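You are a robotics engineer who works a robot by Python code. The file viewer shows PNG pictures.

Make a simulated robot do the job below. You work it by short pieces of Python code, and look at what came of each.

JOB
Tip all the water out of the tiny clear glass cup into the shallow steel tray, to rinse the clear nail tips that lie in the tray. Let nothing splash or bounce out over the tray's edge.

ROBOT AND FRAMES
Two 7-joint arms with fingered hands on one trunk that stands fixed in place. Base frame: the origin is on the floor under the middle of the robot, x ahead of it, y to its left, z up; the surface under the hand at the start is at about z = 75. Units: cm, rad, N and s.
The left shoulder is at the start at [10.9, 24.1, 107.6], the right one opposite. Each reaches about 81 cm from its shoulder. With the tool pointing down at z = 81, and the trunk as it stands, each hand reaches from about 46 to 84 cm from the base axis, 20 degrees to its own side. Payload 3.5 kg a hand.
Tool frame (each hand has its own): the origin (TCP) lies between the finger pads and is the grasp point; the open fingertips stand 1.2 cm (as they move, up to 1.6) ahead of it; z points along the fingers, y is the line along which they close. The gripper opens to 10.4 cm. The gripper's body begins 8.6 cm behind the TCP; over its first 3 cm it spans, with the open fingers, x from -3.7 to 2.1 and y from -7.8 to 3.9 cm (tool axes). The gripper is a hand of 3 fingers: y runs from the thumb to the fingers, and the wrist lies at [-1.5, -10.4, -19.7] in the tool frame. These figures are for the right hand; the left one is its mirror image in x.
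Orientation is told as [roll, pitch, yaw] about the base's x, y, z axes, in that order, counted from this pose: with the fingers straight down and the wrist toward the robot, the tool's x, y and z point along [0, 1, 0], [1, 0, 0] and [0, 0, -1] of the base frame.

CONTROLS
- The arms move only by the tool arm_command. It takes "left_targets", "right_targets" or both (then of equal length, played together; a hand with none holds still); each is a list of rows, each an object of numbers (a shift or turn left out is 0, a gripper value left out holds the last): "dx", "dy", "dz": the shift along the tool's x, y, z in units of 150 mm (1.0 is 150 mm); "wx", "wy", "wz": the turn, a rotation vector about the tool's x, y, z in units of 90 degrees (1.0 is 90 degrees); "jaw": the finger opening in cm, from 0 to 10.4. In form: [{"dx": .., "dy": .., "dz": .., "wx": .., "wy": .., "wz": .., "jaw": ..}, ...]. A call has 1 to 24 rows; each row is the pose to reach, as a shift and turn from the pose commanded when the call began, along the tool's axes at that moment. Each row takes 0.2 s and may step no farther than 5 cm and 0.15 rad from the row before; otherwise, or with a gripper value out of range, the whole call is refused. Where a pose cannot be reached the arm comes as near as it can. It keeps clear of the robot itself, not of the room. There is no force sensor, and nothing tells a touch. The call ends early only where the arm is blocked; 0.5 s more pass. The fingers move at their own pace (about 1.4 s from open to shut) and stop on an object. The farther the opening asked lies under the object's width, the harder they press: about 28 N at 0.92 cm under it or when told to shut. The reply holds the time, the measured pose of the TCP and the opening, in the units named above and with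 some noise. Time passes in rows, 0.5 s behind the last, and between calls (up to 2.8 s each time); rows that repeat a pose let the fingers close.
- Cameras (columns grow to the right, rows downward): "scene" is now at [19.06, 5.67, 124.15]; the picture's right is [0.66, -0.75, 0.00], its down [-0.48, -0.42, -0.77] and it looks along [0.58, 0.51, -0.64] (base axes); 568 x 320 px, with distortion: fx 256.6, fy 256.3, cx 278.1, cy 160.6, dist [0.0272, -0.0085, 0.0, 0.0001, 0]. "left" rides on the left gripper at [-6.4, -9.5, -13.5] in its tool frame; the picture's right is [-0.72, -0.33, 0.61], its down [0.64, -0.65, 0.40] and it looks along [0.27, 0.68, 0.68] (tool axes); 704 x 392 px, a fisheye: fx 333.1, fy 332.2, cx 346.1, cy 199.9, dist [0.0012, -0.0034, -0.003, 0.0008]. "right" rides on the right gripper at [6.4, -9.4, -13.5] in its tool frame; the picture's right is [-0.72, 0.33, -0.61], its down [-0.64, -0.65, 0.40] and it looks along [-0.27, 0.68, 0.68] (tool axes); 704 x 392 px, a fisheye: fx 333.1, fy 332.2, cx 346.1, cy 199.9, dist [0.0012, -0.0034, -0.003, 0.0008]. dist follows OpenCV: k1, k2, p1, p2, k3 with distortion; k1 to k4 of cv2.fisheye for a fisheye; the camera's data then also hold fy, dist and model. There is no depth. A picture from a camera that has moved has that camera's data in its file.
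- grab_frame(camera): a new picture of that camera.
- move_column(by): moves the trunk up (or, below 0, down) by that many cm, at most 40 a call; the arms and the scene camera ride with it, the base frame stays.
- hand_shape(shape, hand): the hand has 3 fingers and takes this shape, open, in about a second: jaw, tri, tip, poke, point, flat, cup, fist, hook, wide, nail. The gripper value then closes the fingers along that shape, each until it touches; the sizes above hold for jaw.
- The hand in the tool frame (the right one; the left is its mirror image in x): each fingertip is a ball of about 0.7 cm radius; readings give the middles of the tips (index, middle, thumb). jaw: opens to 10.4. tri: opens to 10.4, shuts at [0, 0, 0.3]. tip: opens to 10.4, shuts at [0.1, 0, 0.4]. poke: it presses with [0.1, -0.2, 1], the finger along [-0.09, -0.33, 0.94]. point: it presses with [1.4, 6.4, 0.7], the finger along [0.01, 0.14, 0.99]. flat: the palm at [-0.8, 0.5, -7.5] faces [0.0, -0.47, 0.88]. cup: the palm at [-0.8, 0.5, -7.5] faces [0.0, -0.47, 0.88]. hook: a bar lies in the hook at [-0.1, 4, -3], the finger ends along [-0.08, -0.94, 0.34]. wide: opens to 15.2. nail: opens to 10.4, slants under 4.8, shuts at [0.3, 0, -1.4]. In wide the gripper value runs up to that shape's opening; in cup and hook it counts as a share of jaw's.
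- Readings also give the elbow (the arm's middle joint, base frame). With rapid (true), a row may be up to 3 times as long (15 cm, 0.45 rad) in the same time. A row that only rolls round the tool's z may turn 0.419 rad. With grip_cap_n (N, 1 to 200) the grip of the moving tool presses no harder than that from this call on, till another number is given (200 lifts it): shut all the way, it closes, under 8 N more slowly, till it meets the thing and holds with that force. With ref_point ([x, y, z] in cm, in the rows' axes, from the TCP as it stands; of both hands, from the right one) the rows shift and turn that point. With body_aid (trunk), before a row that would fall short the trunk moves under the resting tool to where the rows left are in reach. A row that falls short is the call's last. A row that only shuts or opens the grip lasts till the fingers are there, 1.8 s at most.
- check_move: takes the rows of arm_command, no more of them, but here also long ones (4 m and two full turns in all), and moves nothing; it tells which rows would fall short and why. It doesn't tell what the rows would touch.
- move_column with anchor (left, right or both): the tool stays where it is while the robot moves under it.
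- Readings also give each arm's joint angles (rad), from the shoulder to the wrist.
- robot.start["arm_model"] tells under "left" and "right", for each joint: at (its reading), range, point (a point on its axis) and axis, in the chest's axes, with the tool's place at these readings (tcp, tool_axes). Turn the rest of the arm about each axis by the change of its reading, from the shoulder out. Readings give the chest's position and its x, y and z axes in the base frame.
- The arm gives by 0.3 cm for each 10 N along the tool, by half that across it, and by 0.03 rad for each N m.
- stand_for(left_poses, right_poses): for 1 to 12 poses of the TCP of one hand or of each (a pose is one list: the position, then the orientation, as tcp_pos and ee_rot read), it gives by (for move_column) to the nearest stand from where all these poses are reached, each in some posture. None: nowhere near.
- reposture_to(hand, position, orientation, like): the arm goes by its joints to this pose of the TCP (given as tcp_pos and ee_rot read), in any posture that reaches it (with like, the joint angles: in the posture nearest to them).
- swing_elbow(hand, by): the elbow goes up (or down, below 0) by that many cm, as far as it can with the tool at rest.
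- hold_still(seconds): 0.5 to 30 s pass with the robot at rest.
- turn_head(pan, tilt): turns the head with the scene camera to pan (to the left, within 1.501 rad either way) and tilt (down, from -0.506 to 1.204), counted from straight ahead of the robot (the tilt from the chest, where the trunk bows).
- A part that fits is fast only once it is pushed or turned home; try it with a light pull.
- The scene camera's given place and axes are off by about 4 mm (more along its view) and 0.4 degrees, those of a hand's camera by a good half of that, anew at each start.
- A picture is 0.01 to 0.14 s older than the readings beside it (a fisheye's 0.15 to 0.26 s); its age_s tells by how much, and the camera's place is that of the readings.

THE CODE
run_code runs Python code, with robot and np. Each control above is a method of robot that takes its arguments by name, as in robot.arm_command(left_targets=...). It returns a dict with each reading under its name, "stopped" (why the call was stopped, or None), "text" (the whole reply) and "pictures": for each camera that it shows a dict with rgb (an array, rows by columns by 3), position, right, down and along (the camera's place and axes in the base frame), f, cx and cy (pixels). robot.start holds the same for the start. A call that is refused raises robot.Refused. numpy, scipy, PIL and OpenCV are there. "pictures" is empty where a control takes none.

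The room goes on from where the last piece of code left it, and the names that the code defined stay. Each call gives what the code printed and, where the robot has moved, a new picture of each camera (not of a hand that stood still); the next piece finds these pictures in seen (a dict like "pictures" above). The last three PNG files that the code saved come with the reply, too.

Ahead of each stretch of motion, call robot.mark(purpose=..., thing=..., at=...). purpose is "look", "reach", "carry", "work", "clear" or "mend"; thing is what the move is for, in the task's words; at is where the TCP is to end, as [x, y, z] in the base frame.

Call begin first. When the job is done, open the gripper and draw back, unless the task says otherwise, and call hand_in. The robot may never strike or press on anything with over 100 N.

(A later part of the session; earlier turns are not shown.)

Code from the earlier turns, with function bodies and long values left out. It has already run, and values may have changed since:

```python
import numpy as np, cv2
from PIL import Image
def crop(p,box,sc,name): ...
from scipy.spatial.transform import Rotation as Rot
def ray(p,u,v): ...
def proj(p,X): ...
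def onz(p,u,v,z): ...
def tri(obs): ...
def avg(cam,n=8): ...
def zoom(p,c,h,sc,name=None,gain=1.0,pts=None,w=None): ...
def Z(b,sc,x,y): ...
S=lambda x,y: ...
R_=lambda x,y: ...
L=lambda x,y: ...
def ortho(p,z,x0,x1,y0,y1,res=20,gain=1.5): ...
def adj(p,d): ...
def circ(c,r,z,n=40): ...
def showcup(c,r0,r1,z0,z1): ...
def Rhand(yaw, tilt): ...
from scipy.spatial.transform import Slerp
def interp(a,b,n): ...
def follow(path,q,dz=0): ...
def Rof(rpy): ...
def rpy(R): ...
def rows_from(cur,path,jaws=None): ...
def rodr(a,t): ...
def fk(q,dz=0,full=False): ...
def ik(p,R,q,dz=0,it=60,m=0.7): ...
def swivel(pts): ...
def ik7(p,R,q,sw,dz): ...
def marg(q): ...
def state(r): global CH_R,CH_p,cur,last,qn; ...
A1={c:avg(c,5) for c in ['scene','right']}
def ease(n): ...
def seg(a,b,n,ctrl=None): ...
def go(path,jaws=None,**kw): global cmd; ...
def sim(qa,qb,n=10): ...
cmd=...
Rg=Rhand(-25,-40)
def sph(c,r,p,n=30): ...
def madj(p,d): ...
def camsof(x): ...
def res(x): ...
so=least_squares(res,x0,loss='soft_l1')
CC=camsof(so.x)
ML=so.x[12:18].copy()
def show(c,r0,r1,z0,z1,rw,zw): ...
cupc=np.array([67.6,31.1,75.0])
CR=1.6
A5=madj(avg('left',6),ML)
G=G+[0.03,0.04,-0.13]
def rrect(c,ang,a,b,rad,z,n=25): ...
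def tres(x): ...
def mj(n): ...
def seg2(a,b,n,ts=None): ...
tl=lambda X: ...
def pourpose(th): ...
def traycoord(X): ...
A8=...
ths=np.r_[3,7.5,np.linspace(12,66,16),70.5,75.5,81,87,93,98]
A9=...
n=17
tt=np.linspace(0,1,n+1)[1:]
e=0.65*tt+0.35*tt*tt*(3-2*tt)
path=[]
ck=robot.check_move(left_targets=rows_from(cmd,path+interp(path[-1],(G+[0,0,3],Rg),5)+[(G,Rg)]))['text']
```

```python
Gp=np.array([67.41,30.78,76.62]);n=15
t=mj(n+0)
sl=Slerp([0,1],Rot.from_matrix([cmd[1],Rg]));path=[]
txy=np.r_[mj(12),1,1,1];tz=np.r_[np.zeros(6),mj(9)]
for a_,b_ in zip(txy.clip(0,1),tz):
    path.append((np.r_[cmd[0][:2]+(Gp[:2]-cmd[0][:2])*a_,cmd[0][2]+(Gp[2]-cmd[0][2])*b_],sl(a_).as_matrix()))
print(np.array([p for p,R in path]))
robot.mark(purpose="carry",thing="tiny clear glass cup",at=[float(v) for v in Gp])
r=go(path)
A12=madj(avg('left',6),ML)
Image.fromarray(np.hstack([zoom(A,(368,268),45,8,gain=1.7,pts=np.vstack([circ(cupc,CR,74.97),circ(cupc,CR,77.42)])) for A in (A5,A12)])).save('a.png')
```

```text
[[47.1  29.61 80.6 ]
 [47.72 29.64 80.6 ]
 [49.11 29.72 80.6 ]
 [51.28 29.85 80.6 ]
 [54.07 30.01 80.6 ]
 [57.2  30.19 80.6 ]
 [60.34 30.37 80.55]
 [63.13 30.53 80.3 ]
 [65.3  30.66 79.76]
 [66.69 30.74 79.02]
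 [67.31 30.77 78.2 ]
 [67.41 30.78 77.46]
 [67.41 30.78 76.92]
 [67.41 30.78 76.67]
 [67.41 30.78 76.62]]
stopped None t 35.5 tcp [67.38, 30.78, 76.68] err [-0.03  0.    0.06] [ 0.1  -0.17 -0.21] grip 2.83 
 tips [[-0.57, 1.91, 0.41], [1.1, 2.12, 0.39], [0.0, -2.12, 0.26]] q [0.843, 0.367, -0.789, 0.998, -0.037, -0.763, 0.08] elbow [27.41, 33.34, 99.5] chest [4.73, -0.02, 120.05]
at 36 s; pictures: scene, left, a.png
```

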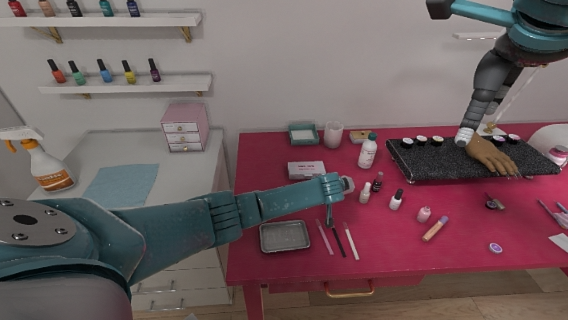

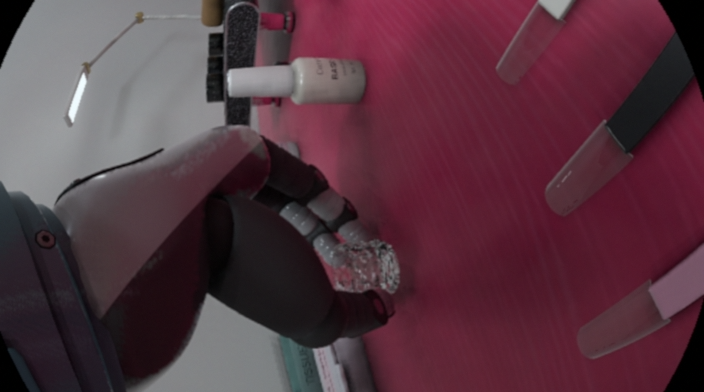

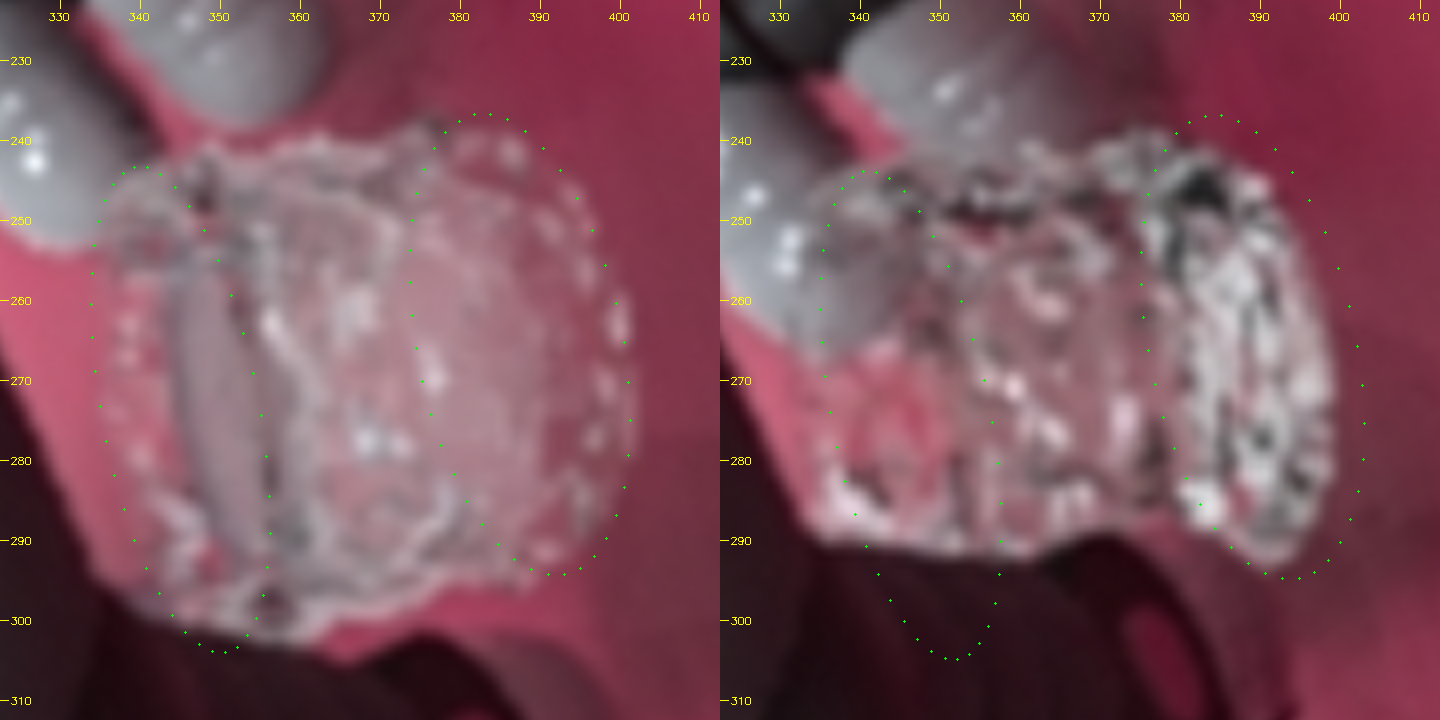

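```python
Gq=Gp+[0,0,-0.14]
robot.mark(purpose="carry",thing="tiny clear glass cup",at=[float(v) for v in Gq])
r=go([(Gq,Rg)]*3,[None,None,5.2])
if r['left_grip_width']>4.5:
    E=(np.array([59.,30.,92.]),Rhand(-18,-22))
    path=seg(cmd,E,11,ctrl=Gq+[-0.6,-1.2,10])
    robot.mark(purpose="clear",thing="tiny clear glass cup",at=[float(v) for v in E[0]])
    r=go(path,[5.2,5.2,5.6,6.5,7.5,8.5,9.5,10.4,10.4,10.4,10.4],grip_cap_n=200)
A13=madj(avg('left',8),ML);AR=madj(avg('right',6),so.x[6:12]);As=madj(avg('scene',6),so.x[:6])
uv=proj(A13,[67.6,31.1,76.2])[0]
Image.fromarray(np.hstack([zoom(CC['l2'],(445,190),32,10,gain=1.8),zoom(A13,uv,32,10,gain=1.8,pts=np.vstack([circ(cupc,CR,74.97),circ(cupc,CR,77.42)]))])).save('a.png')
Image.fromarray(np.hstack([zoom(A1['scene'],(320,200),75,5,gain=1.5),zoom(As,(320,200),75,5,gain=1.5)])).save('b.png')
zoom(A13,(560,250),140,3.5,'c.png',gain=1.9)
```

```text
stopped None t 38.0 tcp [67.44, 30.76, 76.61] err [ 0.03 -0.02  0.13] [ 0.1  -0.17 -0.21] grip 5.24 
 tips [[-0.66, 3.4, 0.39], [1.12, 3.29, 0.36], [-0.02, -3.41, 0.3]] q [0.841, 0.365, -0.789, 0.995, -0.04, -0.759, 0.084] elbow [27.0, 32.85, 99.14] chest [4.73, -0.03, 120.04]
stopped None t 40.8 tcp [58.86, 29.94, 92.12] err [-0.14 -0.06  0.12] [ 0.06 -0.2  -0.28] grip 9.69 
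 tips [[-0.56, 5.72, 0.26], [1.21, 5.88, 0.42], [-0.01, -5.9, 0.12]] q [0.81, 0.649, -0.576, 1.761, 0.426, -1.401, 0.119] elbow [24.25, 41.07, 102.11] chest [4.73, -0.02, 120.03]
at 52 s; pictures: scene, left, a.png, b.png, c.png
```

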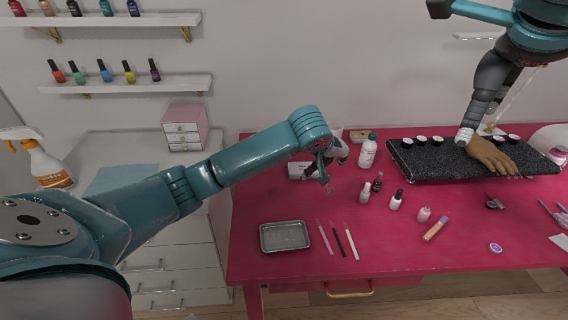

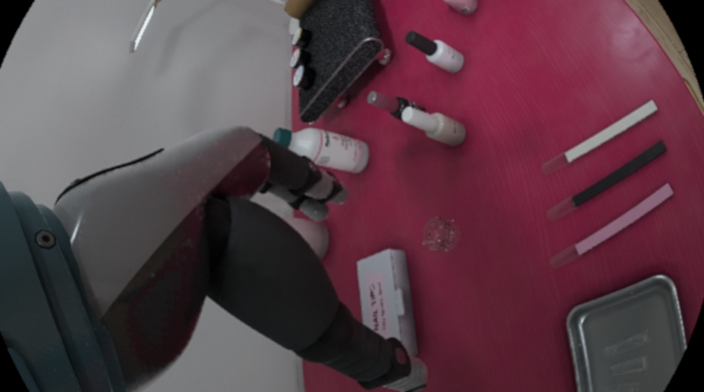

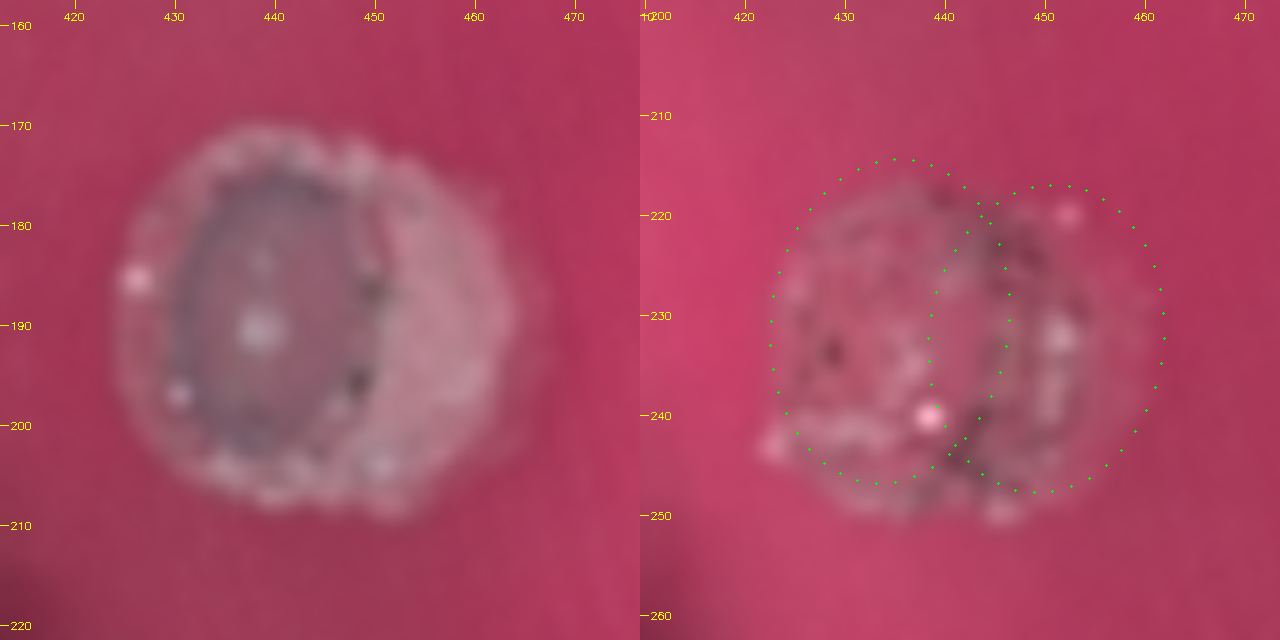

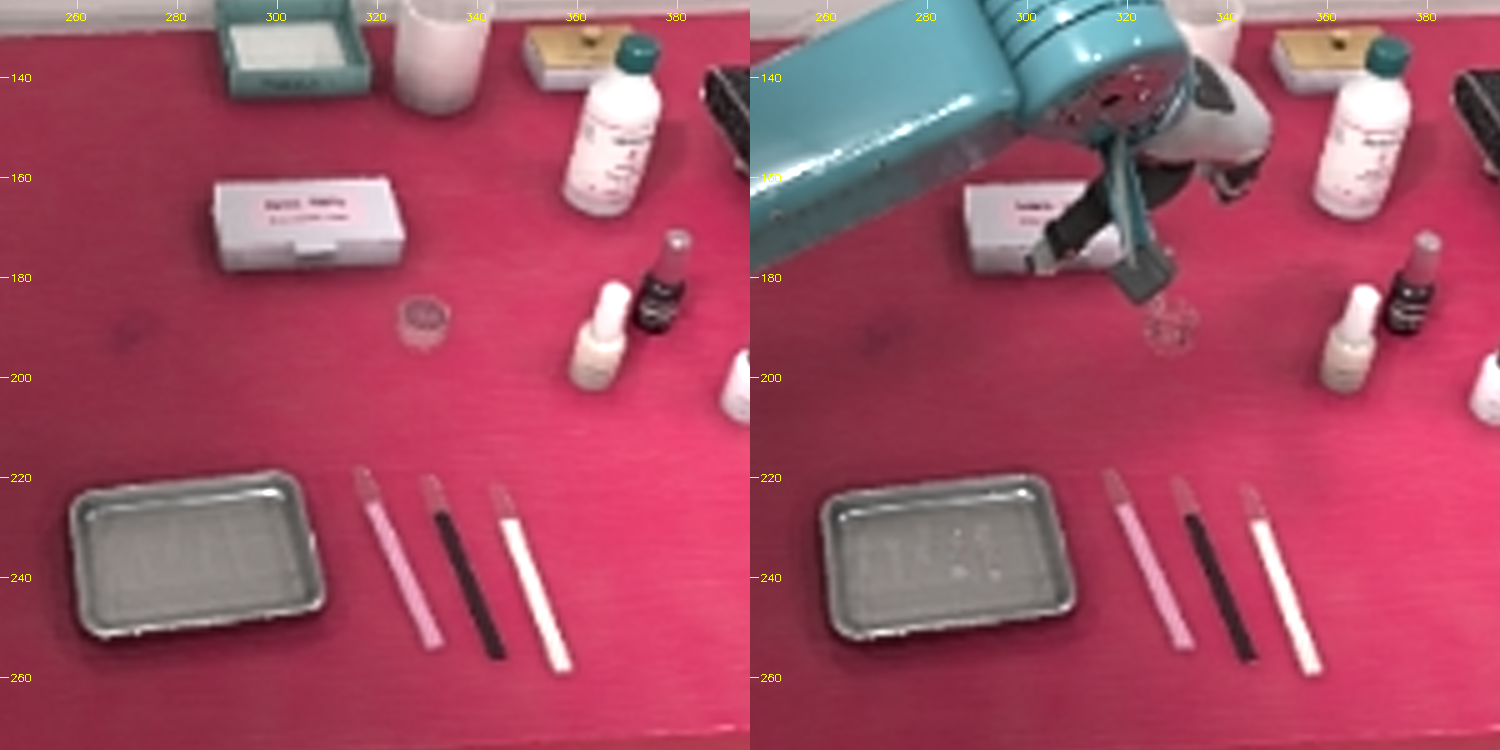

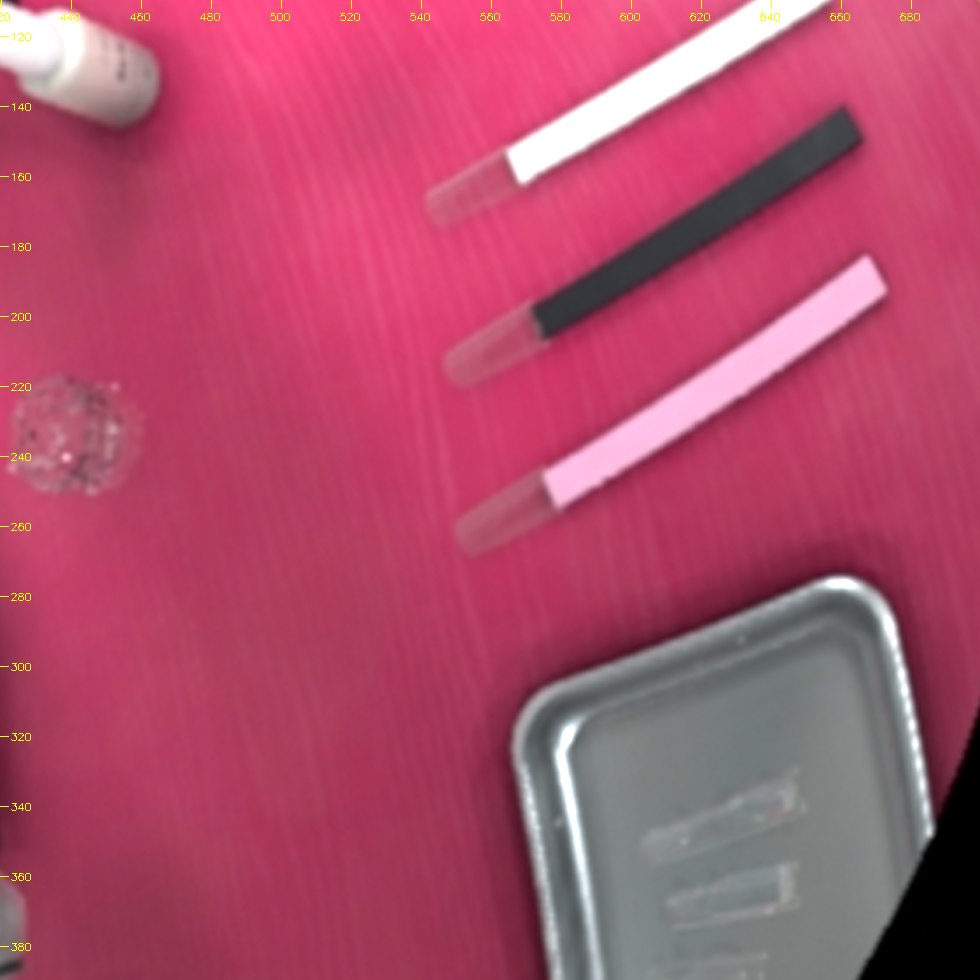

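Request:
hand_in()

```text
Handed in.
```

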